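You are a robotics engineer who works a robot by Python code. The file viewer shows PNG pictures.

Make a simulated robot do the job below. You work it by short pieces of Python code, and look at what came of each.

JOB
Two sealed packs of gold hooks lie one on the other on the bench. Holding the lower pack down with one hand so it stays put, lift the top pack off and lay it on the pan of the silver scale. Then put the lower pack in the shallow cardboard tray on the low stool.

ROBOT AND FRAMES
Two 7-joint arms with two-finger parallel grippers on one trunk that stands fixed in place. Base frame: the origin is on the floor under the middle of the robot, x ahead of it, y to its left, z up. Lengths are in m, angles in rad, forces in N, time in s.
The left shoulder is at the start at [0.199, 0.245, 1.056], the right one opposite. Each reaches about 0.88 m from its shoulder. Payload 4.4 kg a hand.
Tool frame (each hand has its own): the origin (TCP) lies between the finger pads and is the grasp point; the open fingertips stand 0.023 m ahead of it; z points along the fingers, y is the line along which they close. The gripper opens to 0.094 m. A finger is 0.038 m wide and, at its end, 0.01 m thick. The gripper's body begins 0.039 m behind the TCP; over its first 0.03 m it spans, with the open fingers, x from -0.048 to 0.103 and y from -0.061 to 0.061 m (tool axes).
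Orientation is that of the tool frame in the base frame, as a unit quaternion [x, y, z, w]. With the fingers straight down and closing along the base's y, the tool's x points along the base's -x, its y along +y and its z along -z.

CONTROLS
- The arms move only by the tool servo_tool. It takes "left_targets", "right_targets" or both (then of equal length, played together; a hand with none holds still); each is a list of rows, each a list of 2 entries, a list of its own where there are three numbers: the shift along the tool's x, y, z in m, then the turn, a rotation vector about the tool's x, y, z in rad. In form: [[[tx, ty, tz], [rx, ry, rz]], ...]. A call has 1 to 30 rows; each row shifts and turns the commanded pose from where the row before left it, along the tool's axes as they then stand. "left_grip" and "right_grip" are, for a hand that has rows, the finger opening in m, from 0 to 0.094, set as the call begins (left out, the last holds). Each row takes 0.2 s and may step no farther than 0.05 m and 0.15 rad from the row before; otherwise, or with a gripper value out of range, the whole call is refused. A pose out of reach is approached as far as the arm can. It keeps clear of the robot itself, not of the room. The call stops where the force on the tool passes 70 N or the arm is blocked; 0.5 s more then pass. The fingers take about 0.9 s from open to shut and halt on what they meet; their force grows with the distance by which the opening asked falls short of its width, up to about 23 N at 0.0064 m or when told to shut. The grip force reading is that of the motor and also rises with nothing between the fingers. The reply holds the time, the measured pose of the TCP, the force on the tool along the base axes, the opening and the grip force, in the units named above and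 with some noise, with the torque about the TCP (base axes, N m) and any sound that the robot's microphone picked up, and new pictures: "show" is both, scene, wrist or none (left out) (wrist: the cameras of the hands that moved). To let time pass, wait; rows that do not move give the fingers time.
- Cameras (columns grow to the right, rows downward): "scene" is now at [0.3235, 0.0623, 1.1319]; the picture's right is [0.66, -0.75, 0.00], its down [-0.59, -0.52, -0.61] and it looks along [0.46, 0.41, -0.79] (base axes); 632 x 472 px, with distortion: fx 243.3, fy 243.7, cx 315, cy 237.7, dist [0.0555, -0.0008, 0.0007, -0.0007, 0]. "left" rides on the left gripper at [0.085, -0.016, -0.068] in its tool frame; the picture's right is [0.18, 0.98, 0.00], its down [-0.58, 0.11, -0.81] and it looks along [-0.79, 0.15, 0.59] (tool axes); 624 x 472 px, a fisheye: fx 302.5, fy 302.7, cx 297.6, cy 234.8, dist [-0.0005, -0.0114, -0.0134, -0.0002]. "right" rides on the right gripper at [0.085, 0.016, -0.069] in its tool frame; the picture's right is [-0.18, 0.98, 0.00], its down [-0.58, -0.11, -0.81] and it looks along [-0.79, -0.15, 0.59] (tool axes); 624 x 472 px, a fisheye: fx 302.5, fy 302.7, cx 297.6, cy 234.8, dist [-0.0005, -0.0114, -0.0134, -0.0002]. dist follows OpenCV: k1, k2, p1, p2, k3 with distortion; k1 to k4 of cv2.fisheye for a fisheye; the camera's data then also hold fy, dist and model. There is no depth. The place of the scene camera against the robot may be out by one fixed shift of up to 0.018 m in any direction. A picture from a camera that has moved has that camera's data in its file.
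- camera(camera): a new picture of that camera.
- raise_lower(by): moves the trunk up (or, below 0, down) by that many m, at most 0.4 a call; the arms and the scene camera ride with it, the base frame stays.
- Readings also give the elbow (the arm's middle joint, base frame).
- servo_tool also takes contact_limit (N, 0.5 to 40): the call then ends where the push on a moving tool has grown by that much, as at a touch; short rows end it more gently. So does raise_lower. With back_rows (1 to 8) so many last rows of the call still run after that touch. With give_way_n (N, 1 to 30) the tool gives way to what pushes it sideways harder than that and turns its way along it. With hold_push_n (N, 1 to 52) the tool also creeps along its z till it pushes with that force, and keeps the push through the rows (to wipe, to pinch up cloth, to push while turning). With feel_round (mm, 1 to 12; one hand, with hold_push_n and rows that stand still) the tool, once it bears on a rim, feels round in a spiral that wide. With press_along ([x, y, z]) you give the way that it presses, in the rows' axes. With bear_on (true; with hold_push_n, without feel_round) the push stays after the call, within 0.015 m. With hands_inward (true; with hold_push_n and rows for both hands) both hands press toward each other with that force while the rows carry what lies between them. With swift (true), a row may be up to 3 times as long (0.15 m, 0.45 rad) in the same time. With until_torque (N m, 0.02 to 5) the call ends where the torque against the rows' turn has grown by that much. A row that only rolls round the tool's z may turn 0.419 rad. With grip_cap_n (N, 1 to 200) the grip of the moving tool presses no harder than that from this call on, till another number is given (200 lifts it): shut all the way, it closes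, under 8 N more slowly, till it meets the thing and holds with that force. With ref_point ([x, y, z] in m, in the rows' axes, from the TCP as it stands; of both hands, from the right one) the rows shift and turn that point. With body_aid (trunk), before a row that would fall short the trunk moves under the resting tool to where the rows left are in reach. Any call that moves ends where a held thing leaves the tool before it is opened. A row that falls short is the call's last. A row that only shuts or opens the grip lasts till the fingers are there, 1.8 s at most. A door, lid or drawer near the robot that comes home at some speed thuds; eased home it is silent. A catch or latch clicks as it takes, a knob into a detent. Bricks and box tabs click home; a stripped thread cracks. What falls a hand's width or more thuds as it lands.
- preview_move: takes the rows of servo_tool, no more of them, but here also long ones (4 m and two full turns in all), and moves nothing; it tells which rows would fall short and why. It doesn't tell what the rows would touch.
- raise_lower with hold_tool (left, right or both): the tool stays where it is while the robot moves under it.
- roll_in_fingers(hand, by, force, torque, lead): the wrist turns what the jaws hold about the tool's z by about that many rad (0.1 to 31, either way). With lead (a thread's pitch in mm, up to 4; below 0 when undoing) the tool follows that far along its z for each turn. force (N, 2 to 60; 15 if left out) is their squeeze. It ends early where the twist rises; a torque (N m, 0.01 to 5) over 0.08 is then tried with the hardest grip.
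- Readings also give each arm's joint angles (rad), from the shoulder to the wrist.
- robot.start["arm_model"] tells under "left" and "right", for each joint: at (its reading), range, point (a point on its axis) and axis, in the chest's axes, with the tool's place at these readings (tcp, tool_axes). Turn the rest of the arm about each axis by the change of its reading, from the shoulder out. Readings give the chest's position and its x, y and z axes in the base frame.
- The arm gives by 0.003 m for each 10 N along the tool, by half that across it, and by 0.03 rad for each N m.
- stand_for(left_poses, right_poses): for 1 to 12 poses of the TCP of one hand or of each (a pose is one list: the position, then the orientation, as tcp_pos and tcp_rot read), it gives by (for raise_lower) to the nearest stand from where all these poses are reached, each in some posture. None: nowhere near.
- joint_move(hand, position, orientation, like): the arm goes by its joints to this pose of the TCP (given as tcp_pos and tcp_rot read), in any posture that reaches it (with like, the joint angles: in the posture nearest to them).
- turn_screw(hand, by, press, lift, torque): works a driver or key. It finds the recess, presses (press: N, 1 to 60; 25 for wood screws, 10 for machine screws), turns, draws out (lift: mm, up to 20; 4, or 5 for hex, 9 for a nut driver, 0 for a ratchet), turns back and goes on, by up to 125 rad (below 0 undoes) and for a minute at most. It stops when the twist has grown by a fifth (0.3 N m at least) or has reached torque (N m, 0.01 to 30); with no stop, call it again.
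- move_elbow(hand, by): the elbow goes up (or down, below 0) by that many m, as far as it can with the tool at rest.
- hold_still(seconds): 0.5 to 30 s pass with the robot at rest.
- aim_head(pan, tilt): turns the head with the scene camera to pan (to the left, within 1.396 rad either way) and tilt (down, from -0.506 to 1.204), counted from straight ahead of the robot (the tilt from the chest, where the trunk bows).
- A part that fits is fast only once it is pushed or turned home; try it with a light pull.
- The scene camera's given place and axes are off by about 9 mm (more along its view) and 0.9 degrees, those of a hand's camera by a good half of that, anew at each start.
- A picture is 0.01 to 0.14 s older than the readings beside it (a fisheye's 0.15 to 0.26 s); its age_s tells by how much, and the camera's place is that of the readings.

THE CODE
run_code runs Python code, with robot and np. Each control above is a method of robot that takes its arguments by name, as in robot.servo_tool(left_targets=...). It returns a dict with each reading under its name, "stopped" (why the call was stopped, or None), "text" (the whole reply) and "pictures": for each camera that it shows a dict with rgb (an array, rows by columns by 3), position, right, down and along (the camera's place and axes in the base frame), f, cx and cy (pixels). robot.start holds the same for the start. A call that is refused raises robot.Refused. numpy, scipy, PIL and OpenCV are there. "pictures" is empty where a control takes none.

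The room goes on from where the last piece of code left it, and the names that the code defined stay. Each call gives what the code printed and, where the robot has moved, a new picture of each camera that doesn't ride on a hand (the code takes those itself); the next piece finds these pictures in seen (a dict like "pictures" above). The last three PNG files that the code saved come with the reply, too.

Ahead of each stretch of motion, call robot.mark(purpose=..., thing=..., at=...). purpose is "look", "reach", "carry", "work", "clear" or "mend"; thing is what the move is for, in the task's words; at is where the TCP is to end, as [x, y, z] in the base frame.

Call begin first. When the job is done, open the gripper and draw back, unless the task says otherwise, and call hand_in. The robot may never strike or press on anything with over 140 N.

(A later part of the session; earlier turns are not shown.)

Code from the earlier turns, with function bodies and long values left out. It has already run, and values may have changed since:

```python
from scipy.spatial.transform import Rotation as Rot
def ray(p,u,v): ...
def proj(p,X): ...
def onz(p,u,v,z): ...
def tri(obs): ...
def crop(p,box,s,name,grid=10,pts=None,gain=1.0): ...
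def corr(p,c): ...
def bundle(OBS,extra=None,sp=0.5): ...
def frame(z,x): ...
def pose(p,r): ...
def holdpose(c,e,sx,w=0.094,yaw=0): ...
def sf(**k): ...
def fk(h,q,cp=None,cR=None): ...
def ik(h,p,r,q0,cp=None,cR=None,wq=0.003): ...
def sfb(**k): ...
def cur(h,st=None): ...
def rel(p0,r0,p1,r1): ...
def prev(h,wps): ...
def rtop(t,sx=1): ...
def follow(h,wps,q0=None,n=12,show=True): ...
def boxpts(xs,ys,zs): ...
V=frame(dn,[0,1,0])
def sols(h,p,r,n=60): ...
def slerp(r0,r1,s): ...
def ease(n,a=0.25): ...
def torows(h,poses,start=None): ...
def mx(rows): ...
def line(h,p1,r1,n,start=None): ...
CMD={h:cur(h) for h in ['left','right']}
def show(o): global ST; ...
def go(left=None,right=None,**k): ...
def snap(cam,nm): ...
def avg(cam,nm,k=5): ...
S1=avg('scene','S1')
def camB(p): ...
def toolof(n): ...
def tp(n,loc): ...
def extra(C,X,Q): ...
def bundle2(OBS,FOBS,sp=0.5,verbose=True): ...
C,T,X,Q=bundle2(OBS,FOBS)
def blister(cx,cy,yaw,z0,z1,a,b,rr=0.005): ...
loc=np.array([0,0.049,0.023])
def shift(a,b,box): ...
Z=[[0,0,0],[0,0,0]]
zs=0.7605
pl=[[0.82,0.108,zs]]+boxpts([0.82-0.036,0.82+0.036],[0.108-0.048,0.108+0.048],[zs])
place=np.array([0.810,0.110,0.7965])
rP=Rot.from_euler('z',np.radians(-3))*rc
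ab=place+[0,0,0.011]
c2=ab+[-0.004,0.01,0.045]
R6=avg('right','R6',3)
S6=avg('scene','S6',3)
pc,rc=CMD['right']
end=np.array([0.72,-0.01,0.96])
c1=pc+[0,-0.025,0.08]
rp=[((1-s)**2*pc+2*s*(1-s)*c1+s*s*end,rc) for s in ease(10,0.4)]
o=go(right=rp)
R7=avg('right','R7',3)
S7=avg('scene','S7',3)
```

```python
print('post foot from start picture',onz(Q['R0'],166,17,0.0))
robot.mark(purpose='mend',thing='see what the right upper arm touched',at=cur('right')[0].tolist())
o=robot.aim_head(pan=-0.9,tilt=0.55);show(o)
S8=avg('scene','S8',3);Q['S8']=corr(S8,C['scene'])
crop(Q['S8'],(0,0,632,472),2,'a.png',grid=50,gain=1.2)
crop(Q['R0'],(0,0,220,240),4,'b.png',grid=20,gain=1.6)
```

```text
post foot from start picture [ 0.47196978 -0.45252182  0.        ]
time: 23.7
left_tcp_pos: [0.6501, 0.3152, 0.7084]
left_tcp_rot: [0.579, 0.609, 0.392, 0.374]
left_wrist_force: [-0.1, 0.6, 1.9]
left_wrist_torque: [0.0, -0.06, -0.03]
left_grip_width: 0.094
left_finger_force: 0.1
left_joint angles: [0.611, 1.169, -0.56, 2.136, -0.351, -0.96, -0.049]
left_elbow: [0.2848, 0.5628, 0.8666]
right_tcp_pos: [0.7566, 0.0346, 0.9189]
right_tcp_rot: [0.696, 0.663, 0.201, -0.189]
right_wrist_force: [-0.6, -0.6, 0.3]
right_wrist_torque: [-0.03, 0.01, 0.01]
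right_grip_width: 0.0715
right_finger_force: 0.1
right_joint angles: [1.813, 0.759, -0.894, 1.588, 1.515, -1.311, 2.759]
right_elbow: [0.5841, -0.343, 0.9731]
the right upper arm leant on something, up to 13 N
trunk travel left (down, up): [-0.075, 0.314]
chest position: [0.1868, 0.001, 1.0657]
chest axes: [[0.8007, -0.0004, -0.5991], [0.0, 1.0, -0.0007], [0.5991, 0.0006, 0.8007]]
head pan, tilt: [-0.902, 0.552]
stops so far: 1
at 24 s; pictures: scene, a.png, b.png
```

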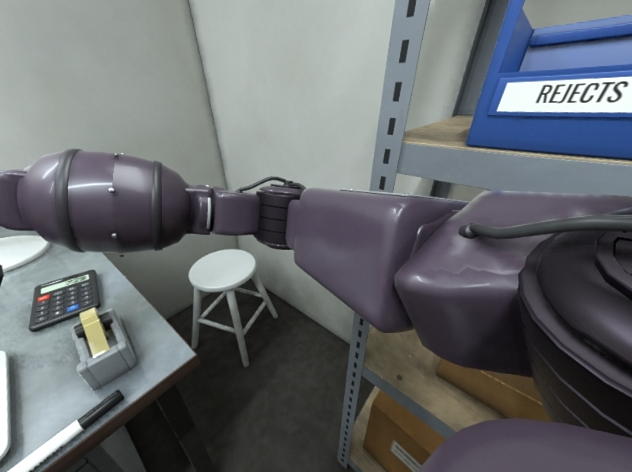

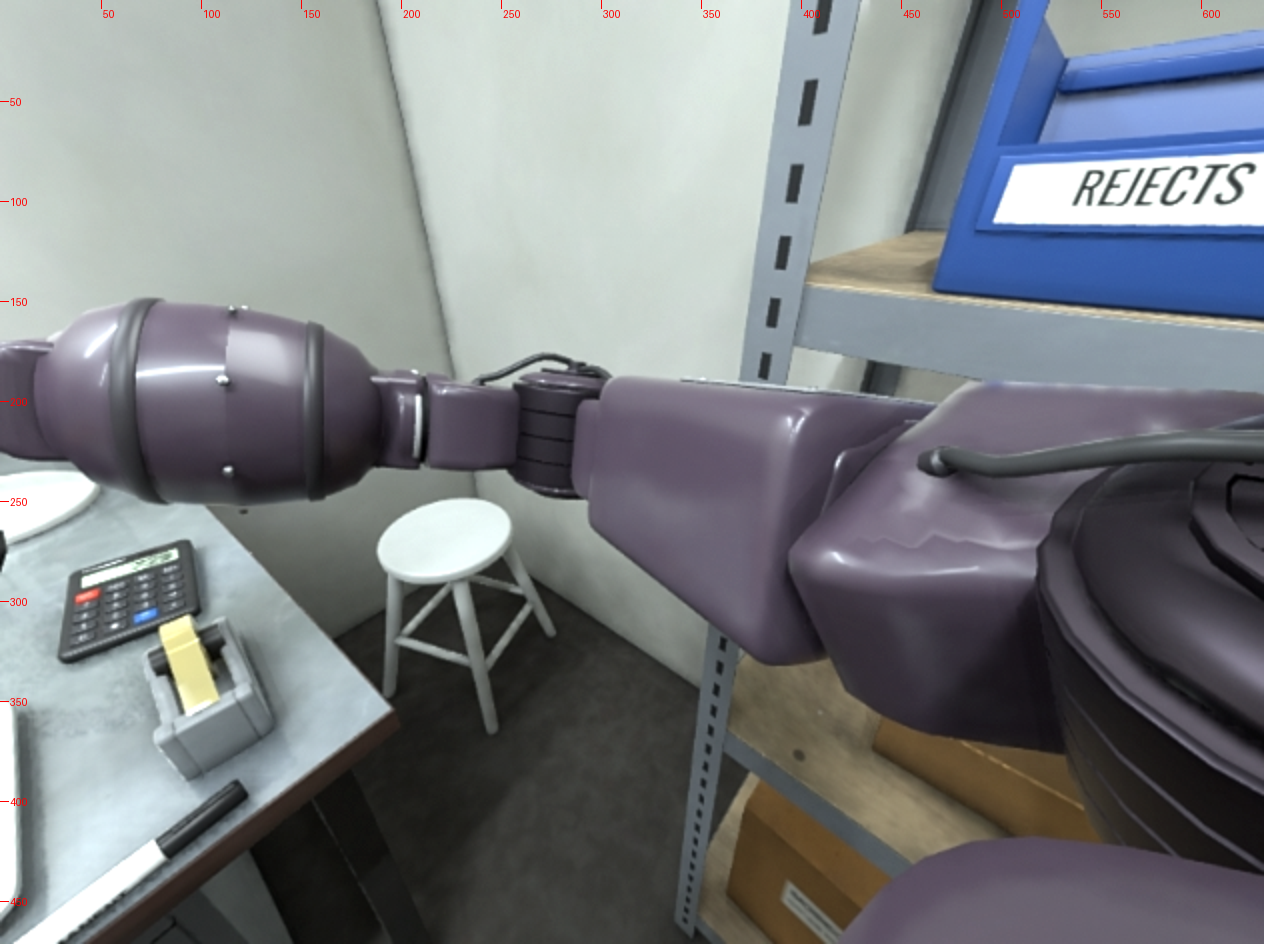

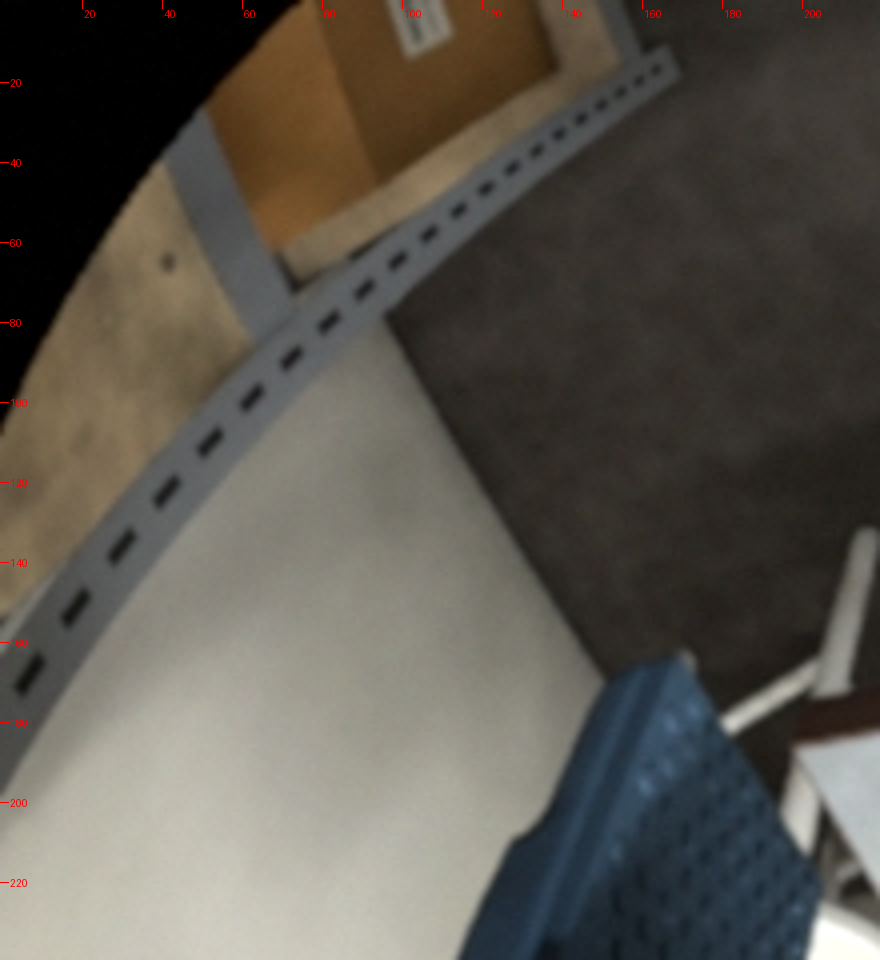

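```python
CMD['right']=cur('right');pc,rc=CMD['right']
print('post',tri([(Q['R0'],166,17),(Q['S8'],343,465)]))
for v in [(400,20),(383,170),(358,335)]:
    d=ray(Q['S8'],*v);print(v,[np.round(Q['S8']['position']+d*(yy-Q['S8']['position'][1])/d[1],3) for yy in (-0.38,-0.42,-0.45)])
for tgt,r_ in [([0.76,0.12,0.93],rc),([0.78,0.13,0.94],rtop(20)),([0.74,0.14,0.94],rtop(15)),([0.72,0.14,0.95],Rot.from_euler('z',0.4)*rtop(10))]:
    print(tgt);follow('right',[(pc+(np.array(tgt)-pc)*s,slerp(rc,r_,s)) for s in (0.25,0.5,1)],n=4);prev('right',[(tgt,r_)])
```

```text
post (array([ 0.45481979, -0.4112493 ,  0.08412388]), [array([-0.3, -2.6]), array([-2.1, -3.3])])
(400, 20) [array([ 0.455, -0.38 ,  1.21 ]), array([ 0.473, -0.42 ,  1.217]), array([ 0.487, -0.45 ,  1.222])]
(383, 170) [array([ 0.447, -0.38 ,  1.072]), array([ 0.464, -0.42 ,  1.06 ]), array([ 0.477, -0.45 ,  1.051])]
(358, 335) [array([ 0.445, -0.38 ,  0.756]), array([ 0.462, -0.42 ,  0.701]), array([ 0.475, -0.45 ,  0.66 ])]
[0.76, 0.12, 0.93]
[ 1.84  0.71 -0.91  1.55  1.5  -1.31  2.77] 0.0 0.0 elbow [ 0.589 -0.325  0.978]
[ 1.86  0.67 -0.92  1.51  1.49 -1.31  2.79] 0.0 0.0 elbow [ 0.594 -0.306  0.981]
[ 1.92  0.57 -0.94  1.42  1.47 -1.3   2.8 ] 0.0 0.0 elbow [ 0.601 -0.266  0.988]
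every row is in reach
[0.78, 0.13, 0.94]
[ 1.87  0.69 -0.93  1.51  1.5  -1.35  2.76] 0.0 0.0 elbow [ 0.594 -0.315  0.987]
[ 1.93  0.63 -0.96  1.43  1.49 -1.39  2.75] 0.0 0.0 elbow [ 0.601 -0.285  0.999]
[ 2.05  0.48 -1.02  1.21  1.49 -1.47  2.71] 0.0 0.0 elbow [ 0.608 -0.219  1.025]
every row is in reach
[0.74, 0.14, 0.94]
[ 1.88  0.7  -0.94  1.54  1.49 -1.37  2.8 ] 0.0 0.0 elbow [ 0.594 -0.315  0.989]
[ 1.94  0.63 -0.98  1.49  1.48 -1.42  2.82] 0.0 0.0 elbow [ 0.602 -0.284  1.002]
[ 2.06  0.48 -1.05  1.33  1.47 -1.53  2.84] 0.0 0.0 elbow [ 0.608 -0.216  1.03 ]
every row is in reach
[0.72, 0.14, 0.95]
[ 1.89  0.69 -0.94  1.54  1.52 -1.4   2.7 ] 0.0 0.0 elbow [ 0.595 -0.312  0.992]
[ 1.96  0.62 -0.99  1.48  1.53 -1.48  2.64] 0.0 0.0 elbow [ 0.604 -0.278  1.009]
[ 2.11  0.46 -1.08  1.32  1.54 -1.64  2.48] 0.0 0.0 elbow [ 0.609 -0.204  1.044]
every row is in reach
at 24 s; pictures: scene
```

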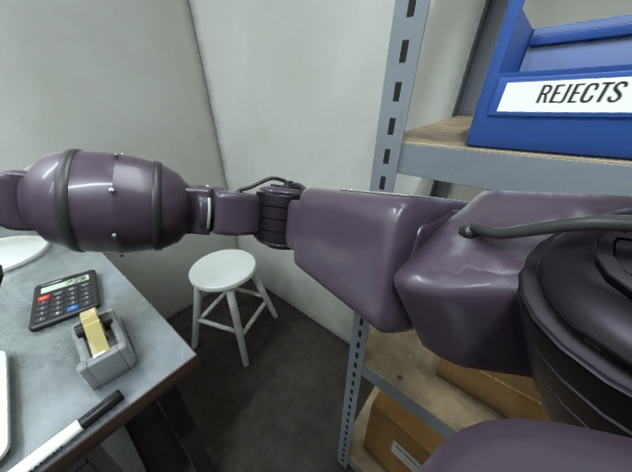

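```python
tgt=np.array([0.765,0.11,0.95]);r_=rtop(15)
follow('right',[(tgt,r_)])
robot.mark(purpose='mend',thing='take the right upper arm off the shelf rack',at=tgt.tolist())
o=go(right=line('right',tgt,r_,6))
o=robot.aim_head(pan=0.726,tilt=0.911);show(o)
S9=avg('scene','S9',3);Q['S9']=corr(S9,C['scene'])
crop(Q['S9'],(300,120,520,270),5,'a.png',pts=[X['lNL'],X['lNR'],X['lFL']])
```

```text
[ 2.07  0.53 -1.04  1.3   1.49 -1.55  2.77] 0.0 0.0 elbow [ 0.609 -0.234  1.036]
time: 25.4
left_tcp_pos: [0.6497, 0.3148, 0.7084]
left_tcp_rot: [0.579, 0.609, 0.393, 0.373]
left_wrist_force: [0.0, 0.6, 0.9]
left_wrist_torque: [0.0, -0.04, 0.03]
left_grip_width: 0.094
left_finger_force: 0.1
left_joint angles: [0.609, 1.169, -0.56, 2.136, -0.353, -0.96, -0.049]
left_elbow: [0.2863, 0.5634, 0.8651]
right_tcp_pos: [0.7653, 0.1098, 0.9507]
right_tcp_rot: [0.701, 0.701, 0.093, -0.092]
right_wrist_force: [-0.3, 0.1, 0.0]
right_wrist_torque: [0.0, 0.01, 0.01]
right_grip_width: 0.0715
right_finger_force: 0.0
right_joint angles: [2.063, 0.522, -1.025, 1.293, 1.484, -1.56, 2.763]
right_elbow: [0.6076, -0.2316, 1.0308]
right joints allow a turn about the tool's z of: [0.175, -5.76]
the right upper arm leant on something, up to 9 N
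trunk travel left (down, up): [-0.075, 0.314]
chest position: [0.1859, -0.0, 1.0658]
chest axes: [[0.8006, 0.0001, -0.5992], [0.0, 1.0, 0.0001], [0.5992, -0.0001, 0.8006]]
head pan, tilt: [-0.902, 0.552]
stops so far: 1
right off [ 0.0003 -0.0002  0.0007] [ 0.001 -0.001 -0.   ]
time: 27.4
left_tcp_pos: [0.6499, 0.3147, 0.7084]
left_tcp_rot: [0.579, 0.609, 0.393, 0.373]
left_wrist_force: [-0.9, 0.9, 1.3]
left_wrist_torque: [0.0, -0.05, -0.02]
left_grip_width: 0.094
left_finger_force: 0.2
left_joint angles: [0.609, 1.169, -0.56, 2.136, -0.351, -0.96, -0.049]
left_elbow: [0.2861, 0.5626, 0.864]
right_tcp_pos: [0.7659, 0.1091, 0.9517]
right_tcp_rot: [0.701, 0.701, 0.093, -0.092]
right_wrist_force: [-0.9, -0.1, 0.7]
right_wrist_torque: [0.05, 0.01, -0.01]
right_grip_width: 0.0715
right_finger_force: 0.1
right_joint angles: [2.063, 0.524, -1.023, 1.295, 1.484, -1.559, 2.765]
right_elbow: [0.6076, -0.2316, 1.0308]
trunk travel left (down, up): [-0.075, 0.314]
chest position: [0.1859, 0.0001, 1.0658]
chest axes: [[0.8007, 0.0, -0.5991], [0.0, 1.0, 0.0], [0.5991, 0.0, 0.8007]]
head pan, tilt: [0.724, 0.909]
stops so far: 1
at 27 s; pictures: scene, a.png
```

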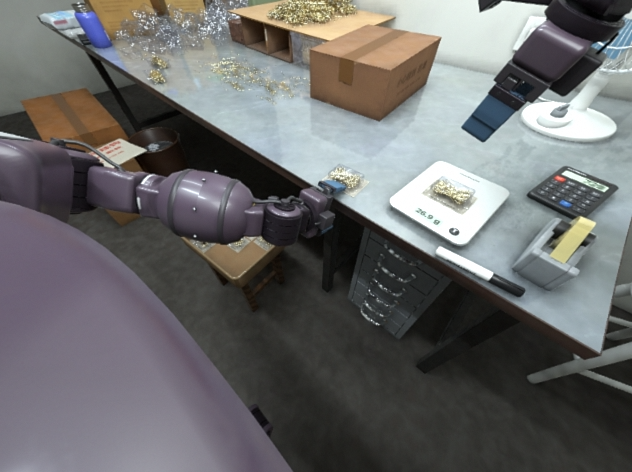

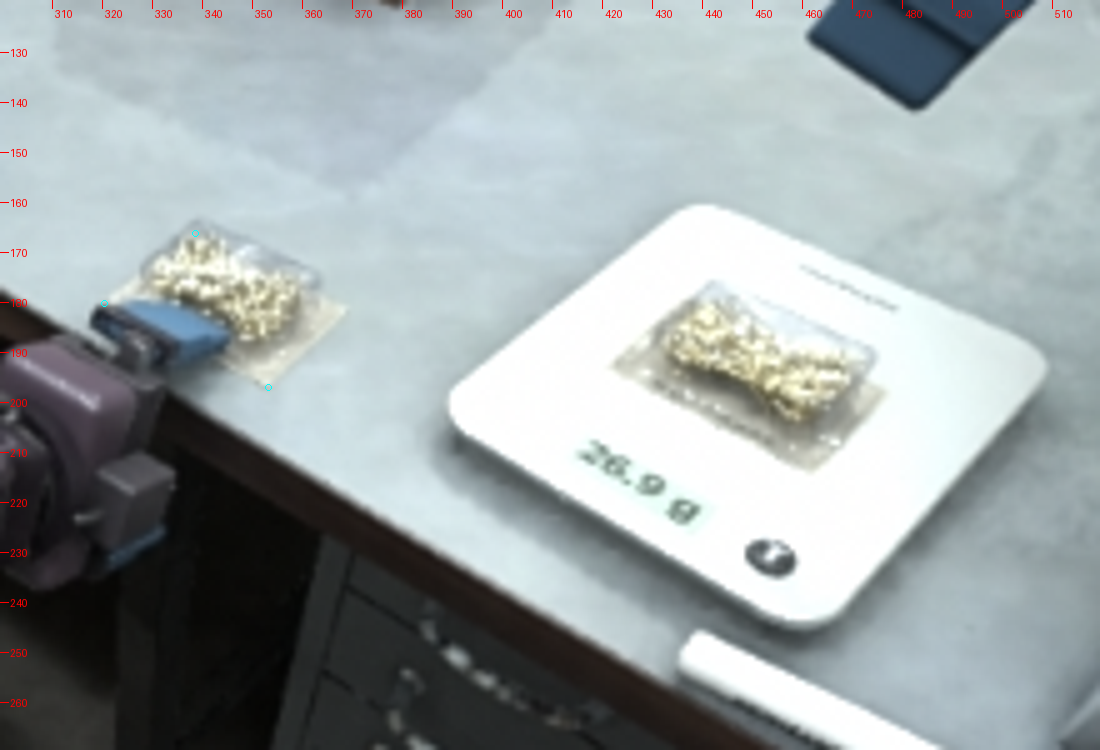

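```python
CMD['left']=cur('left');pc,rc=CMD['left']
yawL=np.radians(2.8)
VG=Rot.from_euler('z',yawL)*V
tip0=pc+rc.apply(loc)
preG=np.array([0.7235,0.3185,0.812])
tip3=preG+VG.apply(loc)
P1=tip0+[-0.02,0,0.05];P2=np.array([0.715,0.32,0.825])
def lpose(s):
    t_=(1-s)**3*tip0+3*s*(1-s)**2*P1+3*s*s*(1-s)*P2+s**3*tip3
    u=np.clip((s-0.05)/0.85,0,1); u=0.5*u+0.5*(3*u*u-2*u**3)
    r_=slerp(rc,VG,u); return t_-r_.apply(loc),r_
def boxgrid(xs,ys,zs,n=5): return np.array([[x,y,z] for x in np.linspace(*xs,2) for y in np.linspace(*ys,n) for z in np.linspace(*zs,12)])
HP={'up':boxgrid((-.019,.019),(.047,.059),(-.039,.023)),'low':boxgrid((-.019,.019),(-.063,-.047),(-.039,.023)),'body':boxgrid((-.048,.103),(-.068,.068),(-.1,-.039),14)}
def dbox(Pn,lo,hi): return np.linalg.norm(np.maximum(0,np.maximum(np.array(lo)-Pn,Pn-np.array(hi))),axis=1).min()
for s in np.linspace(0,1,15):
    p_,r_=lpose(s)
    print(round(s,2),np.round(p_,3),{k:(round(dbox(p_+r_.apply(v),[.656,-1,.712],[2,2,.7405]),3),round(dbox(p_+r_.apply(v),[.698,.28,.74],[.748,.36,.764]),3)) for k,v in HP.items()})
lp=[lpose(s) for s in ease(14,0.25)]
print(mx(torows('left',lp)),robot.preview_move(left_targets=torows('left',lp))['text'])
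follow('left',lp[3::5],n=3)
```

```text
0.0 [0.65  0.315 0.708] {'up': (np.float64(0.001), np.float64(0.002)), 'low': (np.float64(0.052), np.float64(0.095)), 'body': (np.float64(0.029), np.float64(0.059))}
0.07 [0.646 0.315 0.719] {'up': (np.float64(0.012), np.float64(0.005)), 'low': (np.float64(0.044), np.float64(0.089)), 'body': (np.float64(0.037), np.float64(0.066))}
0.14 [0.642 0.315 0.732] {'up': (np.float64(0.021), np.float64(0.009)), 'low': (np.float64(0.036), np.float64(0.083)), 'body': (np.float64(0.045), np.float64(0.071))}
0.21 [0.64  0.315 0.745] {'up': (np.float64(0.03), np.float64(0.014)), 'low': (np.float64(0.029), np.float64(0.079)), 'body': (np.float64(0.053), np.float64(0.076))}
0.29 [0.639 0.315 0.758] {'up': (np.float64(0.039), np.float64(0.018)), 'low': (np.float64(0.028), np.float64(0.077)), 'body': (np.float64(0.061), np.float64(0.079))}
0.36 [0.641 0.315 0.77 ] {'up': (np.float64(0.046), np.float64(0.023)), 'low': (np.float64(0.032), np.float64(0.077)), 'body': (np.float64(0.07), np.float64(0.083))}
0.43 [0.644 0.315 0.782] {'up': (np.float64(0.052), np.float64(0.029)), 'low': (np.float64(0.035), np.float64(0.077)), 'body': (np.float64(0.078), np.float64(0.086))}
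0.5 [0.649 0.316 0.794] {'up': (np.float64(0.057), np.float64(0.033)), 'low': (np.float64(0.036), np.float64(0.077)), 'body': (np.float64(0.087), np.float64(0.089))}
0.57 [0.656 0.316 0.803] {'up': (np.float64(0.061), np.float64(0.037)), 'low': (np.float64(0.04), np.float64(0.075)), 'body': (np.float64(0.096), np.float64(0.092))}
0.64 [0.665 0.317 0.812] {'up': (np.float64(0.063), np.float64(0.039)), 'low': (np.float64(0.045), np.float64(0.071)), 'body': (np.float64(0.104), np.float64(0.094))}
0.71 [0.675 0.317 0.818] {'up': (np.float64(0.064), np.float64(0.04)), 'low': (np.float64(0.05), np.float64(0.067)), 'body': (np.float64(0.11), np.float64(0.096))}
0.79 [0.687 0.318 0.821] {'up': (np.float64(0.063), np.float64(0.039)), 'low': (np.float64(0.054), np.float64(0.062)), 'body': (np.float64(0.116), np.float64(0.097))}
0.86 [0.699 0.318 0.822] {'up': (np.float64(0.06), np.float64(0.036)), 'low': (np.float64(0.057), np.float64(0.055)), 'body': (np.float64(0.119), np.float64(0.097))}
0.93 [0.711 0.318 0.819] {'up': (np.float64(0.055), np.float64(0.033)), 'low': (np.float64(0.055), np.float64(0.045)), 'body': (np.float64(0.117), np.float64(0.094))}
1.0 [0.724 0.318 0.812] {'up': (np.float64(0.048), np.float64(0.033)), 'low': (np.float64(0.048), np.float64(0.032)), 'body': (np.float64(0.111), np.float64(0.087))}
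(np.float64(0.0158), np.float64(0.146)) every row is in reach
[ 0.69  1.32 -0.55  2.26  0.04 -1.07 -0.15] 0.0 0.0 elbow [0.311 0.583 0.922]
[ 1.11  1.39 -0.54  2.08  1.14 -1.44 -0.6 ] 0.0 0.0 elbow [0.392 0.568 0.975]
[ 1.31  1.23 -0.62  1.76  1.31 -1.65 -0.79] 0.0 0.0 elbow [0.447 0.528 0.954]
at 27 s; pictures: scene
```

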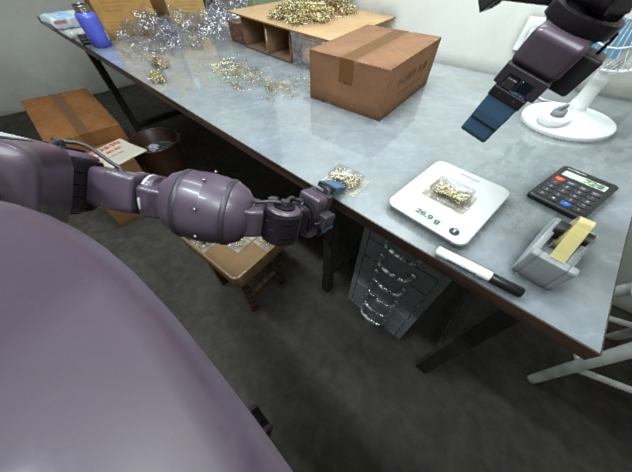

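```python
lp=[lpose(s) for s in ease(15,0.25)]
robot.mark(purpose='reach',thing='lower pack',at=[0.7235,0.3185,0.767])
o=go(lp)
L10=avg('left','L10',3);Q['L10']=corr(L10,C['left'])
print([tp('L10',np.array([sx*T['hw'],sy*0.049,.023])+T['left']).round(4) for sx in (1,-1) for sy in (1,-1)])
crop(Q['L10'],(130,20,470,290),4,'a.png',pts=[X['lNL'],X['lNR'],X['lFL']],grid=20)
```

```text
time: 31.0
left_tcp_pos: [0.7227, 0.3176, 0.8099]
left_tcp_rot: [0.691, 0.723, -0.002, 0.003]
left_wrist_force: [0.9, -0.7, 0.3]
left_wrist_torque: [0.02, 0.0, -0.01]
left_grip_width: 0.094
left_finger_force: 0.1
left_joint angles: [1.326, 1.251, -0.649, 1.761, 1.326, -1.628, -0.785]
left_elbow: [0.4481, 0.5264, 0.9584]
right_tcp_pos: [0.766, 0.1092, 0.9516]
right_tcp_rot: [0.701, 0.701, 0.093, -0.092]
right_wrist_force: [0.8, -0.3, 0.3]
right_wrist_torque: [0.03, -0.02, 0.0]
right_grip_width: 0.0715
right_finger_force: 0.0
right_joint angles: [2.063, 0.524, -1.023, 1.295, 1.484, -1.559, 2.765]
right_elbow: [0.6076, -0.2316, 1.0308]
left joints allow a turn about the tool's z of: [2.269, -3.84]
trunk travel left (down, up): [-0.075, 0.314]
chest position: [0.186, 0.0001, 1.0658]
chest axes: [[0.8006, 0.0, -0.5992], [0.0, 1.0, 0.0], [0.5992, 0.0, 0.8006]]
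head pan, tilt: [0.724, 0.909]
stops so far: 1
left off [-0.0008 -0.0009 -0.0021] [-0.007 -0.002 -0.004]
[array([0.7728, 0.3381, 0.7883]), array([0.6749, 0.3337, 0.7882]), array([0.7745, 0.3007, 0.7884]), array([0.6766, 0.2962, 0.7883])]
at 31 s; pictures: scene, a.png
```

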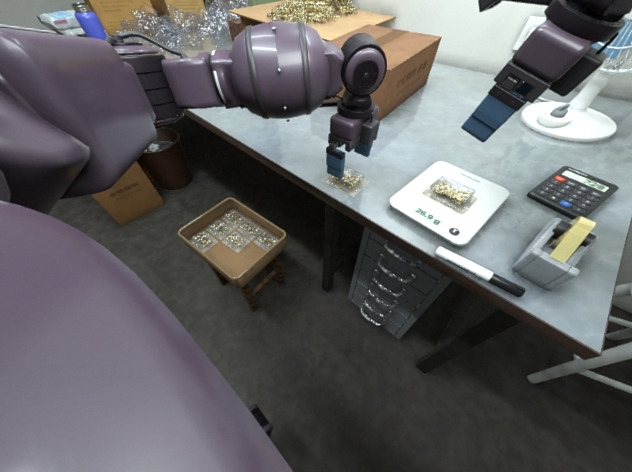

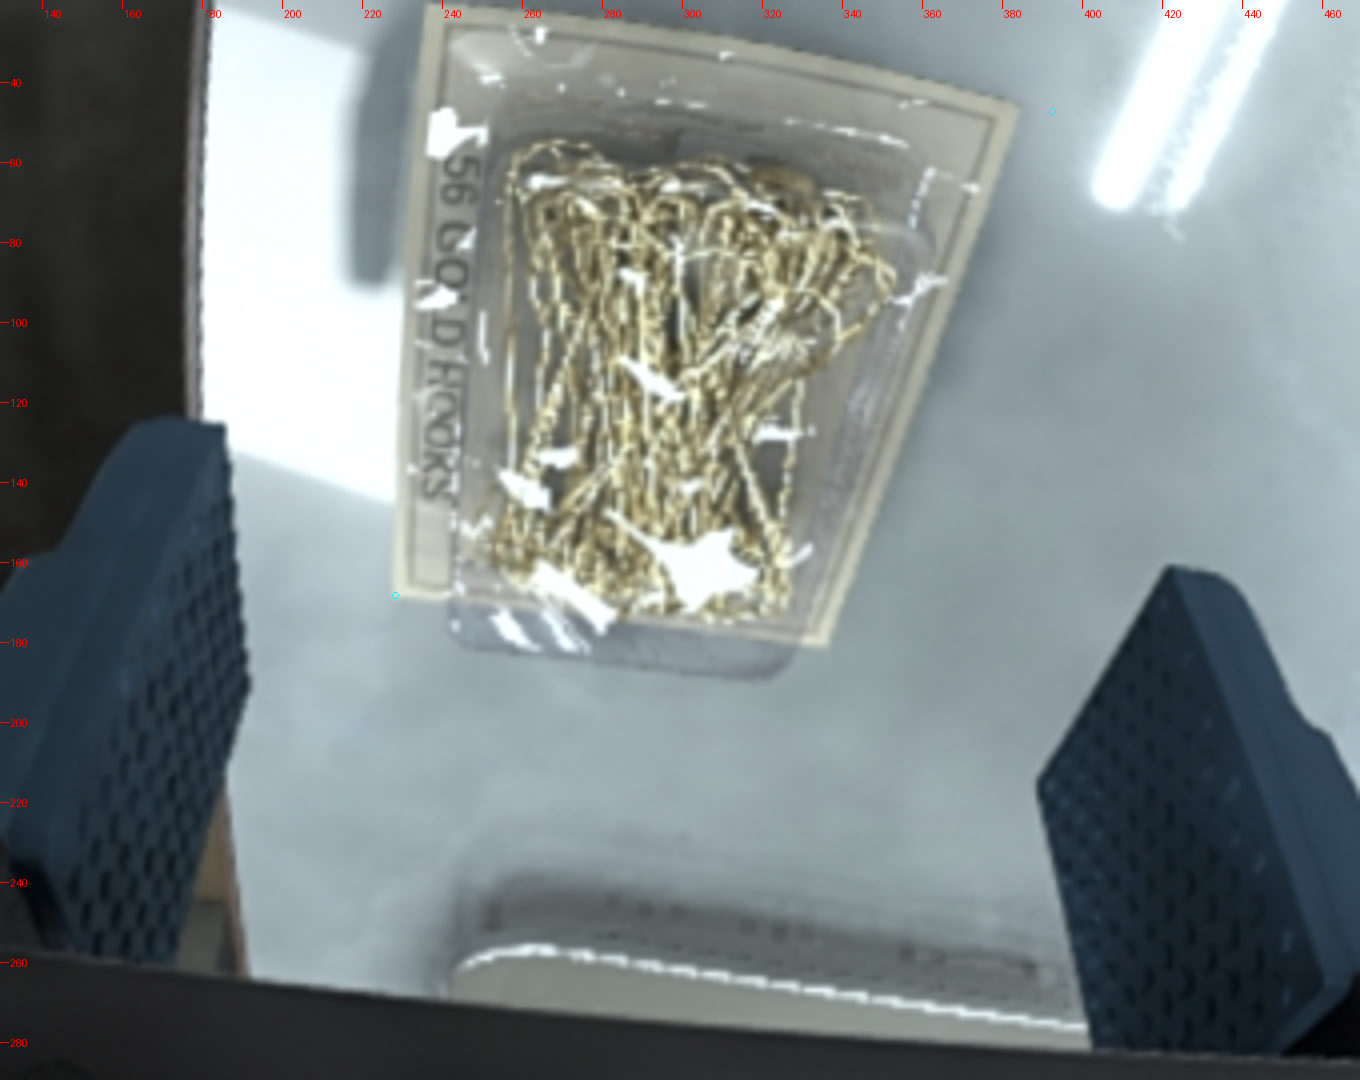

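```python
cn=np.array([onz(Q['L10'],u,v,0.7415) for u,v in [(235.5,20),(384.5,45.5),(336.5,181),(227.5,168.5)]]);print(cn.round(4))
cc=cn.mean(0); ya=np.arctan2(*( (cn[1]-cn[0]+cn[2]-cn[3])[[1,0]] )); yb=np.arctan2(*((cn[0]-cn[3]+cn[1]-cn[2])[[1,0]]))-np.pi/2
print(cc,np.degrees([ya,yb]),np.linalg.norm(cn[1]-cn[0]),np.linalg.norm(cn[0]-cn[3]))
tipmid=tp('L10',np.array([0,0,.023])+T['left']);print(tipmid)
pc,rc=CMD['left']
g=pc+np.array([cc[0]-tipmid[0],cc[1]-tipmid[1],0.7415+0.0045-tipmid[2]]);print(g)
if np.linalg.norm((g-pc)[:2])<0.008:
    ctl=g+[0,0,0.025]
    o=go([((1-s)**2*pc+2*s*(1-s)*ctl+s*s*g,rc) for s in ease(6,0.4)],left_grip=0.064)
    if not o['stopped']:
        o=robot.servo_tool(left_targets=[Z],left_grip=0.0,grip_cap_n=10);show(o)
L11=avg('left','L11',3);Q['L11']=corr(L11,C['left'])
crop(Q['L11'],(130,20,470,290),4,'a.png',pts=cn,grid=20)
Q['S11']=corr(avg('scene','S11',3),C['scene'])
crop(Q['S11'],(170,185,300,315),8,'b.png')
```

```text
[[0.6825 0.3651 0.7415]
 [0.753  0.3692 0.7415]
 [0.7589 0.2745 0.7415]
 [0.6878 0.2698 0.7415]]
[0.72052154 0.31962996 0.7415    ] [3.54526657 3.36430337] 0.0706239632054325 0.09538245345760508
[0.72467959 0.31718028 0.78831677]
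[0.71934194 0.32094968 0.76968323]
time: 32.5
left_tcp_pos: [0.7196, 0.3222, 0.7682]
left_tcp_rot: [0.691, 0.723, -0.001, 0.0]
left_wrist_force: [0.8, 0.2, -0.5]
left_wrist_torque: [0.02, 0.01, -0.02]
left_grip_width: 0.0643
left_finger_force: 0.1
left_joint angles: [1.274, 1.223, -0.675, 1.733, 1.274, -1.566, -0.803]
left_elbow: [0.4398, 0.5276, 0.9399]
right_tcp_pos: [0.766, 0.1093, 0.9517]
right_tcp_rot: [0.701, 0.701, 0.093, -0.092]
right_wrist_force: [0.7, -0.1, -0.9]
right_wrist_torque: [-0.03, -0.02, 0.02]
right_grip_width: 0.0715
right_finger_force: 0.0
right_joint angles: [2.063, 0.524, -1.023, 1.295, 1.484, -1.56, 2.765]
right_elbow: [0.6076, -0.2316, 1.0308]
left joints allow a turn about the tool's z of: [2.269, -4.014]
trunk travel left (down, up): [-0.075, 0.314]
chest position: [0.186, 0.0002, 1.0657]
chest axes: [[0.8006, 0.0, -0.5992], [0.0, 1.0, -0.0001], [0.5992, 0.0001, 0.8006]]
head pan, tilt: [0.724, 0.909]
stops so far: 1
left off [ 0.0003  0.0013 -0.0015] [-0.001  0.001 -0.004]
time: 33.9
left_tcp_pos: [0.7192, 0.3218, 0.7682]
left_tcp_rot: [0.691, 0.723, -0.001, 0.0]
left_wrist_force: [1.1, 0.2, 0.2]
left_mean force: [0.19, -0.1, 0.08]
left_wrist_torque: [0.02, -0.02, 0.01]
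left_grip_width: 0.0497
left_finger_force: 8.6
left_joint angles: [1.274, 1.223, -0.675, 1.735, 1.274, -1.567, -0.801]
left_elbow: [0.4398, 0.5276, 0.9399]
right_tcp_pos: [0.766, 0.1092, 0.9516]
right_tcp_rot: [0.701, 0.701, 0.093, -0.092]
right_wrist_force: [0.2, -1.0, 0.0]
right_mean force: [-0.04, -0.07, 0.14]
right_wrist_torque: [-0.01, 0.0, 0.01]
right_grip_width: 0.0715
right_finger_force: 0.1
right_joint angles: [2.063, 0.524, -1.023, 1.295, 1.484, -1.56, 2.765]
right_elbow: [0.6076, -0.2316, 1.0308]
left joints allow a turn about the tool's z of: [2.269, -4.014]
trunk travel left (down, up): [-0.075, 0.314]
chest position: [0.186, 0.0001, 1.0658]
chest axes: [[0.8006, 0.0, -0.5992], [0.0, 1.0, 0.0], [0.5992, 0.0, 0.8006]]
head pan, tilt: [0.724, 0.909]
stops so far: 1
at 34 s; pictures: scene, a.png, b.png
```

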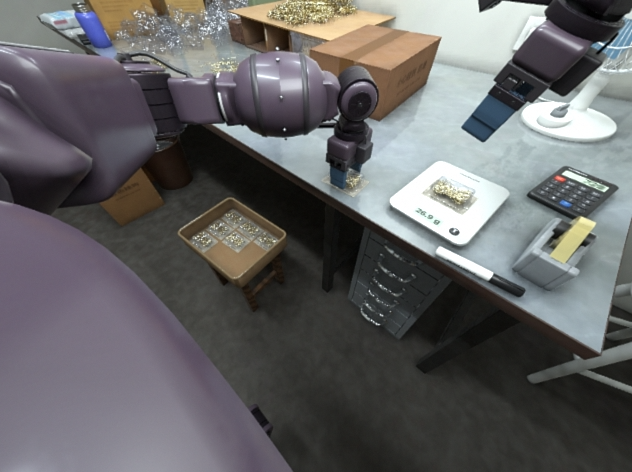

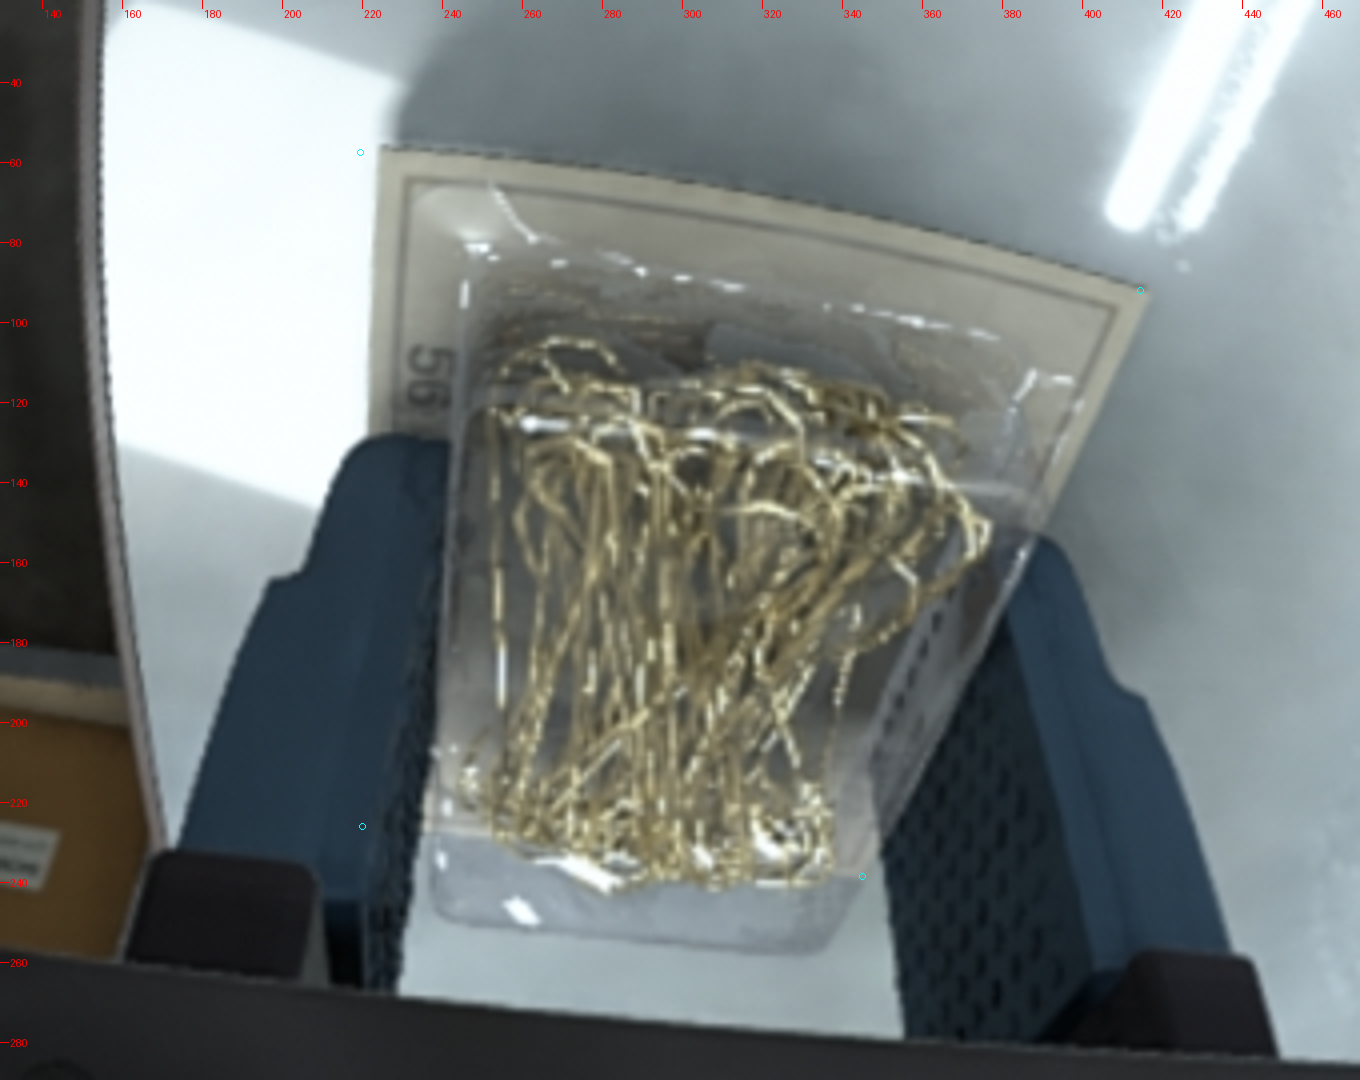

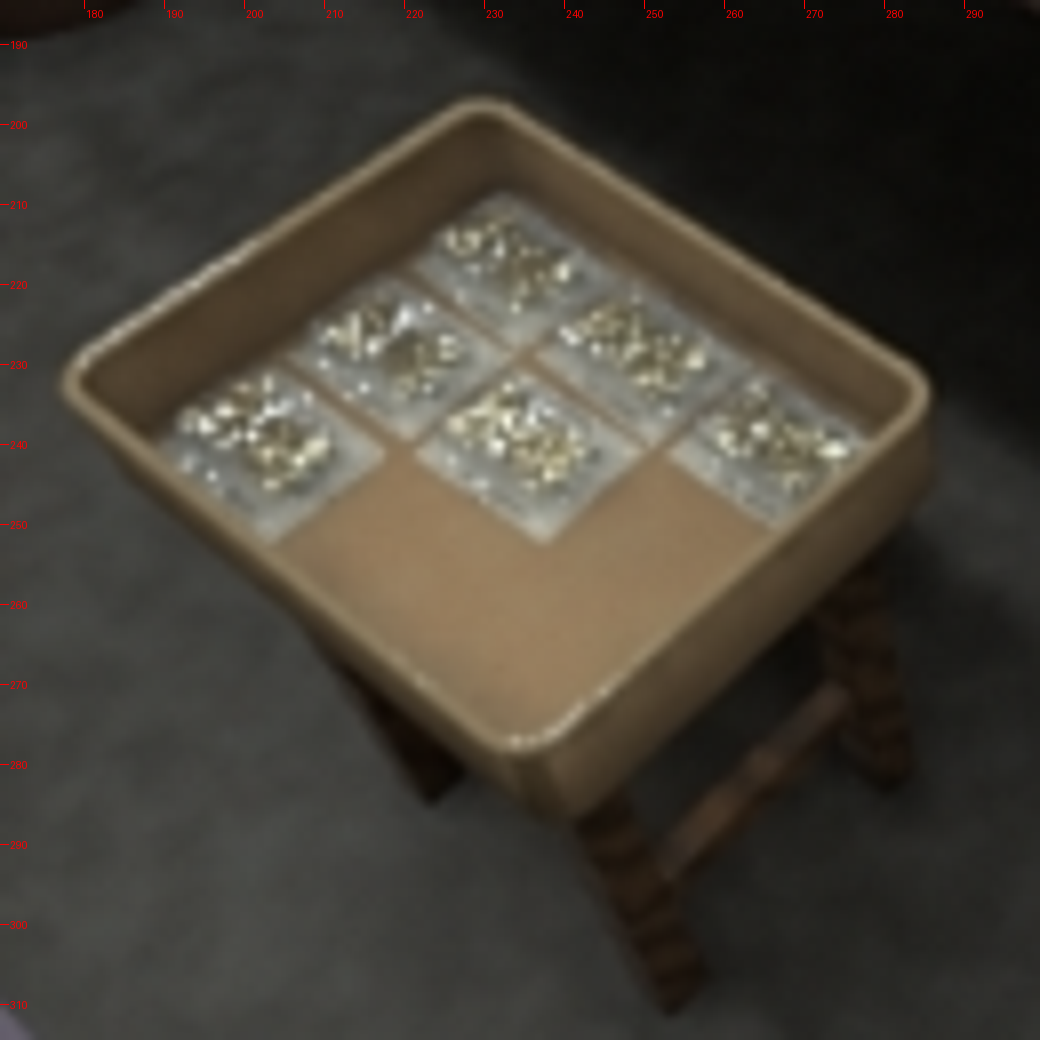

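```python
pc,rc=CMD['left']
rTr=Rot.from_euler('z',np.radians(5.5))*V
hov=np.array([0.535,0.598,0.46])
B=[pc,pc+[0,0,0.13],np.array([0.52,0.40,0.86]),np.array([0.50,0.60,0.72]),hov]
from math import comb
def bez(B,s): n=len(B)-1; return sum(comb(n,i)*(1-s)**(n-i)*s**i*np.array(B[i]) for i in range(n+1))
ss=np.linspace(0,1,400);pp=np.array([bez(B,s) for s in ss]);al=np.r_[0,np.cumsum(np.linalg.norm(np.diff(pp,axis=0),axis=1))];print(al[-1])
lp=[(bez(B,np.interp(s*al[-1],al,ss)),slerp(rc,rTr,s)) for s in ease(22,0.3)]
HP2={'pack':boxgrid((-.048,.048),(-.036,.036),(0.005,.028)),'body':boxgrid((-.06,.103),(-.07,.07),(-.22,-.039),14)}
for p_,r_ in lp: print(np.round(p_,3),{k:round(float(dbox(p_+r_.apply(v),[.656,-1,.712],[2,2,.7405])),3) for k,v in HP2.items()})
print(mx(torows('left',lp)))
follow('left',lp[3::6],n=3)
for fin in ([0.535,0.598,0.34],[0.52,0.598,0.34],[0.565,0.603,0.34]):
    print(fin,robot.preview_move(left_targets=torows('left',lp+[(np.array(fin),rTr)]))['text'])
```

```text
0.6367221993740008
[0.719 0.321 0.774] {'pack': 0.006, 'body': 0.073}
[0.718 0.322 0.787] {'pack': 0.018, 'body': 0.085}
[0.712 0.324 0.806] {'pack': 0.038, 'body': 0.105}
[0.696 0.333 0.827] {'pack': 0.058, 'body': 0.125}
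[0.671 0.349 0.839] {'pack': 0.071, 'body': 0.138}
[0.643 0.37  0.84 ] {'pack': 0.072, 'body': 0.139}
[0.616 0.394 0.832] {'pack': 0.064, 'body': 0.131}
[0.593 0.419 0.818] {'pack': 0.055, 'body': 0.116}
[0.573 0.444 0.799] {'pack': 0.053, 'body': 0.098}
[0.557 0.469 0.776] {'pack': 0.06, 'body': 0.079}
[0.545 0.492 0.75 ] {'pack': 0.072, 'body': 0.061}
[0.535 0.514 0.722] {'pack': 0.081, 'body': 0.051}
[0.529 0.534 0.692] {'pack': 0.091, 'body': 0.053}
[0.525 0.552 0.66 ] {'pack': 0.108, 'body': 0.057}
[0.523 0.567 0.626] {'pack': 0.13, 'body': 0.058}
[0.523 0.579 0.591] {'pack': 0.157, 'body': 0.058}
[0.525 0.588 0.557] {'pack': 0.185, 'body': 0.056}
[0.527 0.594 0.525] {'pack': 0.212, 'body': 0.053}
[0.53  0.597 0.498] {'pack': 0.235, 'body': 0.05}
[0.533 0.598 0.477] {'pack': 0.254, 'body': 0.05}
[0.534 0.598 0.464] {'pack': 0.265, 'body': 0.054}
[0.535 0.598 0.46 ] {'pack': 0.269, 'body': 0.056}
(np.float64(0.037), np.float64(0.003))
[ 1.27  1.34 -0.61  1.86  1.37 -1.62 -0.75] 0.0 0.0 elbow [0.425 0.55  0.977]
[ 0.77  1.93 -0.68  2.07  1.58 -0.94 -0.92] 0.0 0.0 elbow [0.307 0.596 1.142]
[ 0.63  1.61 -0.83  1.61  1.48 -0.71 -1.22] 0.0 0.0 elbow [0.299 0.608 1.017]
[ 0.73  1.25 -0.88  1.14  1.48 -0.7  -1.47] 0.0 0.0 elbow [0.314 0.568 0.888]
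[0.535, 0.598, 0.34] every row is in reach
[0.52, 0.598, 0.34] every row is in reach
[0.565, 0.603, 0.34] left hand would fall short: row 23 (row 23: the arm is stretched; short by 0.02 m and 0.0 rad; the last pose is in reach with the trunk moved by -0.05 m; with body_aid the robot looks for a place from which the rows are in reach)
at 34 s; pictures: scene
```

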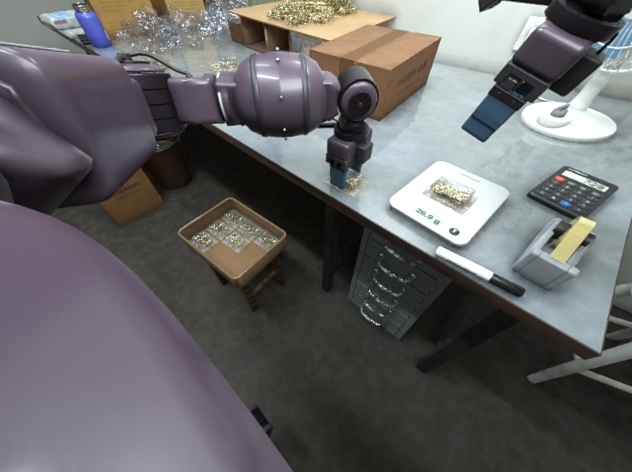

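```python
hov=np.array([0.525,0.597,0.45]);B[-1]=hov
pp=np.array([bez(B,s) for s in ss]);al=np.r_[0,np.cumsum(np.linalg.norm(np.diff(pp,axis=0),axis=1))]
lp=[(bez(B,np.interp(s*al[-1],al,ss)),slerp(rc,rTr,s)) for s in ease(22,0.3)]
pv=robot.preview_move(left_targets=torows('left',lp))['text'];print(pv)
if pv.startswith('every'):
    robot.mark(purpose='carry',thing='lower pack to the cardboard tray',at=[0.525,0.597,0.345])
    o=go(lp)
L12=avg('left','L12',3);Q['L12']=corr(L12,C['left'])
crop(Q['L12'],(0,0,624,330),2,'a.png',pts=[X[k] for k in ['c_NR','c_NL','cross1','cross2','rimNR','rimFR']],grid=20)
Q['S12']=corr(avg('scene','S12',3),C['scene'])
crop(Q['S12'],(170,185,300,315),8,'b.png')
```

```text
every row is in reach
time: 38.7
left_tcp_pos: [0.525, 0.5969, 0.4485]
left_tcp_rot: [0.672, 0.74, -0.001, 0.001]
left_wrist_force: [0.8, -0.6, 0.5]
left_wrist_torque: [0.01, 0.0, 0.0]
left_grip_width: 0.0496
left_finger_force: 8.6
left_joint angles: [0.691, 1.215, -0.82, 1.127, 1.442, -0.709, -1.484]
left_elbow: [0.3009, 0.5617, 0.8774]
right_tcp_pos: [0.7661, 0.1091, 0.9517]
right_tcp_rot: [0.701, 0.701, 0.093, -0.092]
right_wrist_force: [0.3, 0.3, 0.5]
right_wrist_torque: [-0.02, 0.02, -0.02]
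right_grip_width: 0.0715
right_finger_force: 0.1
right_joint angles: [2.07, 0.527, -1.035, 1.295, 1.494, -1.55, 2.765]
right_elbow: [0.6113, -0.2342, 1.0347]
left joints allow a turn about the tool's z of: [1.396, -4.538]
trunk travel left (down, up): [-0.075, 0.314]
chest position: [0.186, 0.0002, 1.0658]
chest axes: [[0.8008, -0.0001, -0.599], [0.0, 1.0, -0.0001], [0.599, 0.0, 0.8008]]
head pan, tilt: [0.724, 0.909]
stops so far: 1
left off [ 0.     -0.0001 -0.0015] [-0.003 -0.     0.   ]
at 39 s; pictures: scene, a.png, b.png
```

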